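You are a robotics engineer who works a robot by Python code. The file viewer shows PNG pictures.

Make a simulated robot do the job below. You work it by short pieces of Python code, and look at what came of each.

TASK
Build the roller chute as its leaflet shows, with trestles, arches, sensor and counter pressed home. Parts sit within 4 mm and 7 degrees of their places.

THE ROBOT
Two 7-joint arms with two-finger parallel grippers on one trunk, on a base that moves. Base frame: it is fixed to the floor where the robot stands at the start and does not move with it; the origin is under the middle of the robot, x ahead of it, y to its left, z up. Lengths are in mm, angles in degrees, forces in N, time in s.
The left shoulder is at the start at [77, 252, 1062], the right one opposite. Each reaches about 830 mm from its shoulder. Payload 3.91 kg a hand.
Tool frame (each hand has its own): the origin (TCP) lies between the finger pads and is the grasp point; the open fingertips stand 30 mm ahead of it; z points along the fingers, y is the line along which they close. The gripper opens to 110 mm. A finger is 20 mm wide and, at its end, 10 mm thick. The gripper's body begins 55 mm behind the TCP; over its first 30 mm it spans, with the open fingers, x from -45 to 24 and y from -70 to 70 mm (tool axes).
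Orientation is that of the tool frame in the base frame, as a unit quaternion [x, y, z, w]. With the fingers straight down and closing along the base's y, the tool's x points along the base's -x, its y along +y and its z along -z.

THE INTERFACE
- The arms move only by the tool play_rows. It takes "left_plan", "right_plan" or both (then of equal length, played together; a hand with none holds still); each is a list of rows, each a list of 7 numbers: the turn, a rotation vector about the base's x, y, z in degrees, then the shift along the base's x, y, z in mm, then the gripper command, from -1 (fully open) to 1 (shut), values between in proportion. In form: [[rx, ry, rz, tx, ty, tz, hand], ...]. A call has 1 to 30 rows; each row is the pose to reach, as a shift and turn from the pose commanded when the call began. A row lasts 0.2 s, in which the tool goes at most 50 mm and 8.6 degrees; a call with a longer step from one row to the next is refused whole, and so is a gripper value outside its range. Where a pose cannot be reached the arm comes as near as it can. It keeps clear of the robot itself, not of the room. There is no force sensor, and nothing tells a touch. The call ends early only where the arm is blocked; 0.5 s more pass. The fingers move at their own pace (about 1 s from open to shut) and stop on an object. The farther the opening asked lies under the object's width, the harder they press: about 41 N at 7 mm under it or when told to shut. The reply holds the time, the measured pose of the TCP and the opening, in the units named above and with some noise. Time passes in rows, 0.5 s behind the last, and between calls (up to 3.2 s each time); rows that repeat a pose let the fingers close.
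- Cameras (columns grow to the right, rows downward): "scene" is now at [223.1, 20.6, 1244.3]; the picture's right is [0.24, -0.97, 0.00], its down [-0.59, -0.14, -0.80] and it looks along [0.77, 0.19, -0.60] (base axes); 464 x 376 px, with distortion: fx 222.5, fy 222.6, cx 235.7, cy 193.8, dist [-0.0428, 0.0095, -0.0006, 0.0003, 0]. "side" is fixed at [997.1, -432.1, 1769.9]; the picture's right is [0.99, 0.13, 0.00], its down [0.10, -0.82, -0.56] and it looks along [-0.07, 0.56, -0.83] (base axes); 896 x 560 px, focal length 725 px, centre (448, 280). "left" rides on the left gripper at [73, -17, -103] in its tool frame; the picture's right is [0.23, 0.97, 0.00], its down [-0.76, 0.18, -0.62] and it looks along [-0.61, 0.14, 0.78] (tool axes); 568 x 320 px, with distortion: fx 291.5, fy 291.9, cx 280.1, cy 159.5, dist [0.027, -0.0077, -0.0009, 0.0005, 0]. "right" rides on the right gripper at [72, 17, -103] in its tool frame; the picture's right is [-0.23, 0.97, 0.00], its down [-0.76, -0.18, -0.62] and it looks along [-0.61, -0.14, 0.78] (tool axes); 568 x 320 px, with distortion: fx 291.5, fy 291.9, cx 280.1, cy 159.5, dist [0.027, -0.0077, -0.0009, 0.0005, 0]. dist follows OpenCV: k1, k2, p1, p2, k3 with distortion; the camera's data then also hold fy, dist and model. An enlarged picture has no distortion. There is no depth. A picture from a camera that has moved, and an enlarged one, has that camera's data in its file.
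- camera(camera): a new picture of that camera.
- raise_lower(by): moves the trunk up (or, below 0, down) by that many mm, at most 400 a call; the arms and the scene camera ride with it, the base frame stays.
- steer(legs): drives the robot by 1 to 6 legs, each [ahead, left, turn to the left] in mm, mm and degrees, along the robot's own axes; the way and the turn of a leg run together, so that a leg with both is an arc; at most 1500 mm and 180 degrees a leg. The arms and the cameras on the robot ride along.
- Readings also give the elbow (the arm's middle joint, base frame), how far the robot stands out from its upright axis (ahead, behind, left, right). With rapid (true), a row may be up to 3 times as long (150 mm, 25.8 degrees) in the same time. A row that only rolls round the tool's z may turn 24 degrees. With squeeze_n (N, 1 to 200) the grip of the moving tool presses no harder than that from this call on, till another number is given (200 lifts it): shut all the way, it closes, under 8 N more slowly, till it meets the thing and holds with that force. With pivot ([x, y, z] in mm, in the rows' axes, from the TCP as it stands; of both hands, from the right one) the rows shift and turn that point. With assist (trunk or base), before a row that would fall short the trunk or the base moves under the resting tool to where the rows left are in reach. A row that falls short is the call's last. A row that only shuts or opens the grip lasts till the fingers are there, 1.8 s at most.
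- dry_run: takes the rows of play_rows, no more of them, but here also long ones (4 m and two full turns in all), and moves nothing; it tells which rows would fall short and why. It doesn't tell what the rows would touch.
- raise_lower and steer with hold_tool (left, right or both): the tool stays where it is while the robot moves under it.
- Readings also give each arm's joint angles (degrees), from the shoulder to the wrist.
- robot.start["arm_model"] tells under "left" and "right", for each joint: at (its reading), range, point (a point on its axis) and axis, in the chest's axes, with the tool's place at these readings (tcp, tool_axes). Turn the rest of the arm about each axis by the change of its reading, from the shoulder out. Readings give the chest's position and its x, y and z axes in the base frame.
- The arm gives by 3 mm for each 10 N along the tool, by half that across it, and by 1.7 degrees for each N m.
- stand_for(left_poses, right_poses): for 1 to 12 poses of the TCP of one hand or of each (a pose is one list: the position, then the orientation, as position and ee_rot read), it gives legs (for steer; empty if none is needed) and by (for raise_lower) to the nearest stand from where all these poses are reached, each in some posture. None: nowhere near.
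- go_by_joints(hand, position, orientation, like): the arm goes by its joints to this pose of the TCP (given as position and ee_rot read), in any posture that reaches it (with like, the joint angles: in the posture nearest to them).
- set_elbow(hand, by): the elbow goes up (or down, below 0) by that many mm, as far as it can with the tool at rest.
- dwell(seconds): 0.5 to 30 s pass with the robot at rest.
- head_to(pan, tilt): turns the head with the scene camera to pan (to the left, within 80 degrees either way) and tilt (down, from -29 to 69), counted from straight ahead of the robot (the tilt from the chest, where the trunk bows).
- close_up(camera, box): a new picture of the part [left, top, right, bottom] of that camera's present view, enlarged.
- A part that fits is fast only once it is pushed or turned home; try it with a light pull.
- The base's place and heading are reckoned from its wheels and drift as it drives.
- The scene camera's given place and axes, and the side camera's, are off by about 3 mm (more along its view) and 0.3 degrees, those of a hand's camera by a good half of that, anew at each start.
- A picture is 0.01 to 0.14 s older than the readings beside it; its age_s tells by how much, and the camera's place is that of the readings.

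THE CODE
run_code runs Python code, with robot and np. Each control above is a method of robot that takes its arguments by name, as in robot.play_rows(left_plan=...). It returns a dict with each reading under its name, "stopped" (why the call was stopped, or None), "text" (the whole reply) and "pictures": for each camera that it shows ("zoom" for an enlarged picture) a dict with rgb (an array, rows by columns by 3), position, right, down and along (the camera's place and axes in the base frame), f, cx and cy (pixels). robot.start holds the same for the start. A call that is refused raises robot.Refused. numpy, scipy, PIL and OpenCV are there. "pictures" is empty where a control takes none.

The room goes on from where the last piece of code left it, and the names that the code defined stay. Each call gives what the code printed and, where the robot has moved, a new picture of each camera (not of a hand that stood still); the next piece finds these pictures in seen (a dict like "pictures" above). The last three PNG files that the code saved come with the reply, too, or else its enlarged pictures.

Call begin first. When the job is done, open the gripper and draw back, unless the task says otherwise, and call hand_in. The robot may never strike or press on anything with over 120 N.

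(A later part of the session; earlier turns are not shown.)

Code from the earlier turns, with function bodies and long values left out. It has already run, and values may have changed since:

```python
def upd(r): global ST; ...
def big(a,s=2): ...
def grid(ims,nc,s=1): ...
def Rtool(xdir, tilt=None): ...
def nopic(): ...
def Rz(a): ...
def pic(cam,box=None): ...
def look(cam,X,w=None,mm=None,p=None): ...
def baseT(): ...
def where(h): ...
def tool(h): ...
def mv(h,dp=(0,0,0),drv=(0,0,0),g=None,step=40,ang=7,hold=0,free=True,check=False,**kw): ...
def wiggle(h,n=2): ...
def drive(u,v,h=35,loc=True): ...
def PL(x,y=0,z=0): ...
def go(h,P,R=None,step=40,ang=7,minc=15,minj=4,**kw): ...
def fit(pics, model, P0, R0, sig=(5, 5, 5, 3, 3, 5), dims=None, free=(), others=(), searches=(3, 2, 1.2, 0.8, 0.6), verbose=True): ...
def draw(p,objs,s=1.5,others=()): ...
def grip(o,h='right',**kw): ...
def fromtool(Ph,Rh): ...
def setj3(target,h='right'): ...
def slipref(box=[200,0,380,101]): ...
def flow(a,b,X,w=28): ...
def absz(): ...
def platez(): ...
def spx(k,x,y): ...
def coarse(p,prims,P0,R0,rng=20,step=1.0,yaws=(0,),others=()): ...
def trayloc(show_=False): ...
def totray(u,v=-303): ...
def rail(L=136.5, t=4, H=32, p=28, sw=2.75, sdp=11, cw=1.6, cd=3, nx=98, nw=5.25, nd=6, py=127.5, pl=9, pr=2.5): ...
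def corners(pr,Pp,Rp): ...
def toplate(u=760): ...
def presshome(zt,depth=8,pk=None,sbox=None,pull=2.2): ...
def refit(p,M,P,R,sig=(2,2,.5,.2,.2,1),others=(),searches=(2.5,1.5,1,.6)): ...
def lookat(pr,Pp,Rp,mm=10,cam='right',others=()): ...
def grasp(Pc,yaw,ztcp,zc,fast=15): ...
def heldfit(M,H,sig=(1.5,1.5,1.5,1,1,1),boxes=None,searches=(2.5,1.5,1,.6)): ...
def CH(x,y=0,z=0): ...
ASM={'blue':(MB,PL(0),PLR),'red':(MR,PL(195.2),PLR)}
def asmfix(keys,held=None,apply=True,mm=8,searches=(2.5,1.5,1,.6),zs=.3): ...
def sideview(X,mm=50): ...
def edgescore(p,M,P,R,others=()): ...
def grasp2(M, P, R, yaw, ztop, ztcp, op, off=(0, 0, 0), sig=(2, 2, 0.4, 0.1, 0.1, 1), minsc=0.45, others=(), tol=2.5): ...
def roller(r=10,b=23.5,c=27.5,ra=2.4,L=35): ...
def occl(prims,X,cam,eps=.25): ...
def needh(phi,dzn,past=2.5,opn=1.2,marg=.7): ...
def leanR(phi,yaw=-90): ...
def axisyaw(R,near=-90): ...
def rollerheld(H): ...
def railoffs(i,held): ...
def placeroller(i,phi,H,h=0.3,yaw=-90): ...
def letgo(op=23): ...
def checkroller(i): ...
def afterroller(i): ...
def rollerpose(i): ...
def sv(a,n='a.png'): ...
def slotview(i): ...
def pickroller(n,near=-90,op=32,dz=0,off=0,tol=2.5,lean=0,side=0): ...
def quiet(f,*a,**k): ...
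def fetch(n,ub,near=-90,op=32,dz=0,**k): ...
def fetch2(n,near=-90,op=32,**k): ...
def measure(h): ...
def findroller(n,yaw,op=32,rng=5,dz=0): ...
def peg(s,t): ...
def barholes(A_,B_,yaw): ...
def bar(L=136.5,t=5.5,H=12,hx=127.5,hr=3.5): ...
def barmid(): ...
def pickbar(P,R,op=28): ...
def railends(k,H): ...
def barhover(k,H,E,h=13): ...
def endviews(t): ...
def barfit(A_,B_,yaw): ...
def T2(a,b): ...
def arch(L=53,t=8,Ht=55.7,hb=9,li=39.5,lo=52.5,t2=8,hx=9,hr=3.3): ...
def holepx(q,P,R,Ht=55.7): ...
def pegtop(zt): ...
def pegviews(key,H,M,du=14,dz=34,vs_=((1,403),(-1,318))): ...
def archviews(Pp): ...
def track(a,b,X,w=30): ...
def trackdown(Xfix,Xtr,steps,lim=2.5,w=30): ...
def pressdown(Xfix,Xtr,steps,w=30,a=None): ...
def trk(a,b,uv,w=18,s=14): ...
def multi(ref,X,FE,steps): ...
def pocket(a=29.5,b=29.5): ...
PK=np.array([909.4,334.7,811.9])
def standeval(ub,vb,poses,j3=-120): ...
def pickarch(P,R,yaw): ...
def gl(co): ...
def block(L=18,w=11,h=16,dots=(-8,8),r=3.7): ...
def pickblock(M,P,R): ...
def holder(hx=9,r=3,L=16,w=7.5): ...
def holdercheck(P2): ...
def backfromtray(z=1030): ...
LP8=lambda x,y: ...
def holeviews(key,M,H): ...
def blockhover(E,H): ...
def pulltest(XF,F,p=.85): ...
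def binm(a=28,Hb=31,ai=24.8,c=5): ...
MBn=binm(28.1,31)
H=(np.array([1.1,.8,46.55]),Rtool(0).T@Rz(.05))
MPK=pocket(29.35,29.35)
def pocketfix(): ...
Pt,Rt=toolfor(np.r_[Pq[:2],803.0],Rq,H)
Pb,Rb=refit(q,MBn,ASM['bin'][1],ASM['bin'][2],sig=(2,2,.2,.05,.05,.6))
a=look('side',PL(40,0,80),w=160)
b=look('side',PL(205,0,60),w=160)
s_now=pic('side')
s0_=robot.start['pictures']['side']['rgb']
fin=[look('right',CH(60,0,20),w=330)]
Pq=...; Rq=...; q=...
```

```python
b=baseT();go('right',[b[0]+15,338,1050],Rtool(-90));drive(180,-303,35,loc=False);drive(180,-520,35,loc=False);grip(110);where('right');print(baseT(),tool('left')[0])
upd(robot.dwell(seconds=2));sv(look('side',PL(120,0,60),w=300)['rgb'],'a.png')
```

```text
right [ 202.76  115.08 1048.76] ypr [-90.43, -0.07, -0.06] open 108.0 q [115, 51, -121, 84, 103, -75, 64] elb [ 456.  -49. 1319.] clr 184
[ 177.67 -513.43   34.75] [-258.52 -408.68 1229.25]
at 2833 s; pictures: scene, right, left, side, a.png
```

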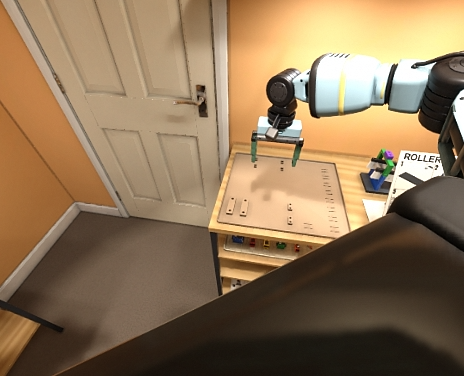

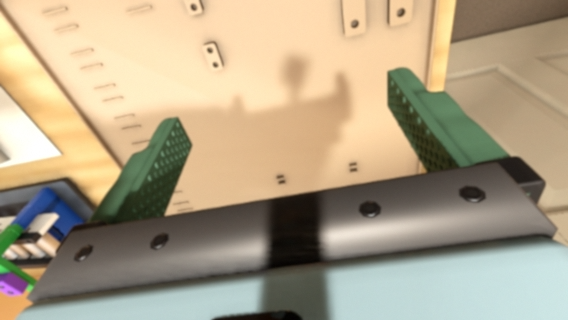

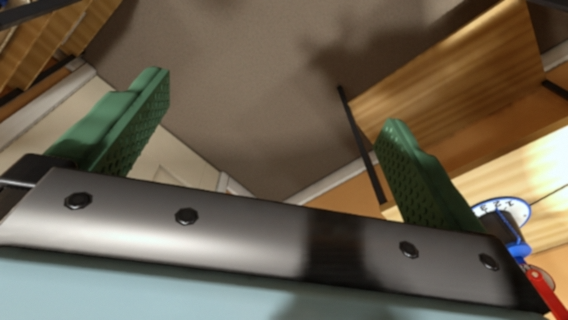

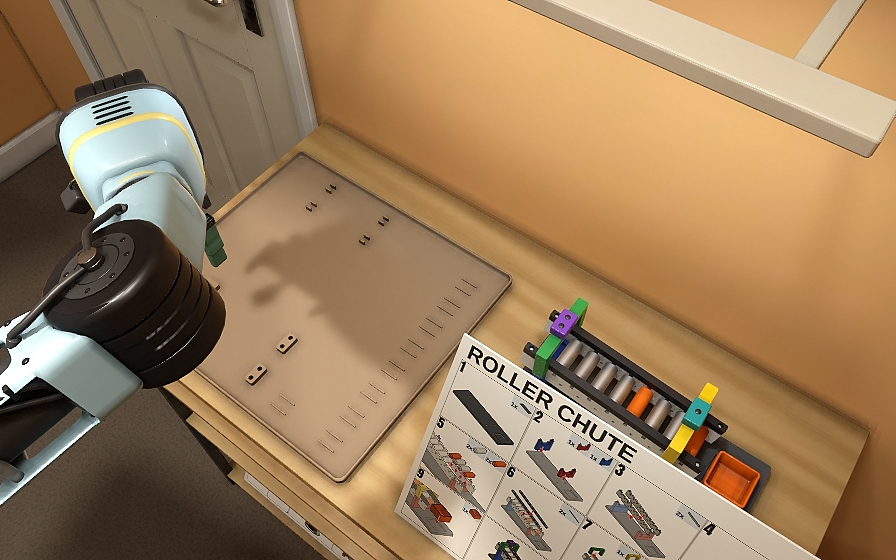

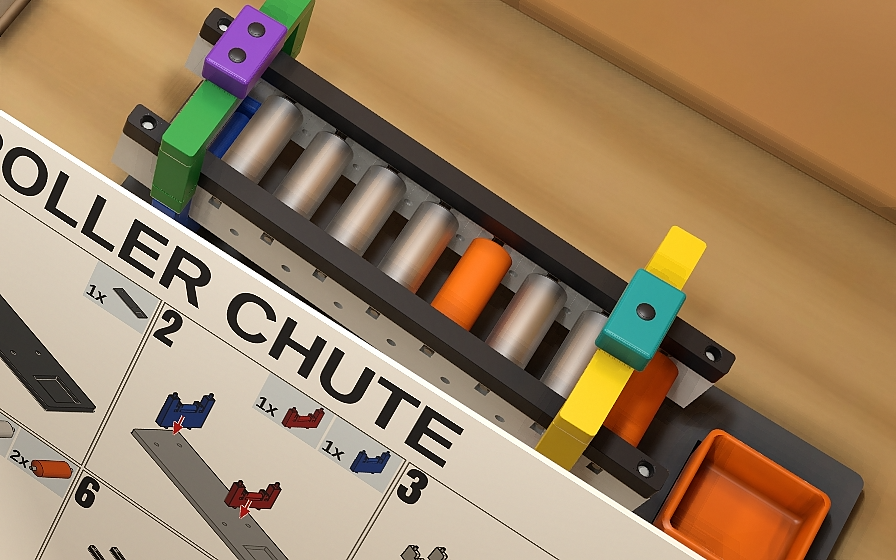

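Request:
hand_in()

```text
Handed in.
```

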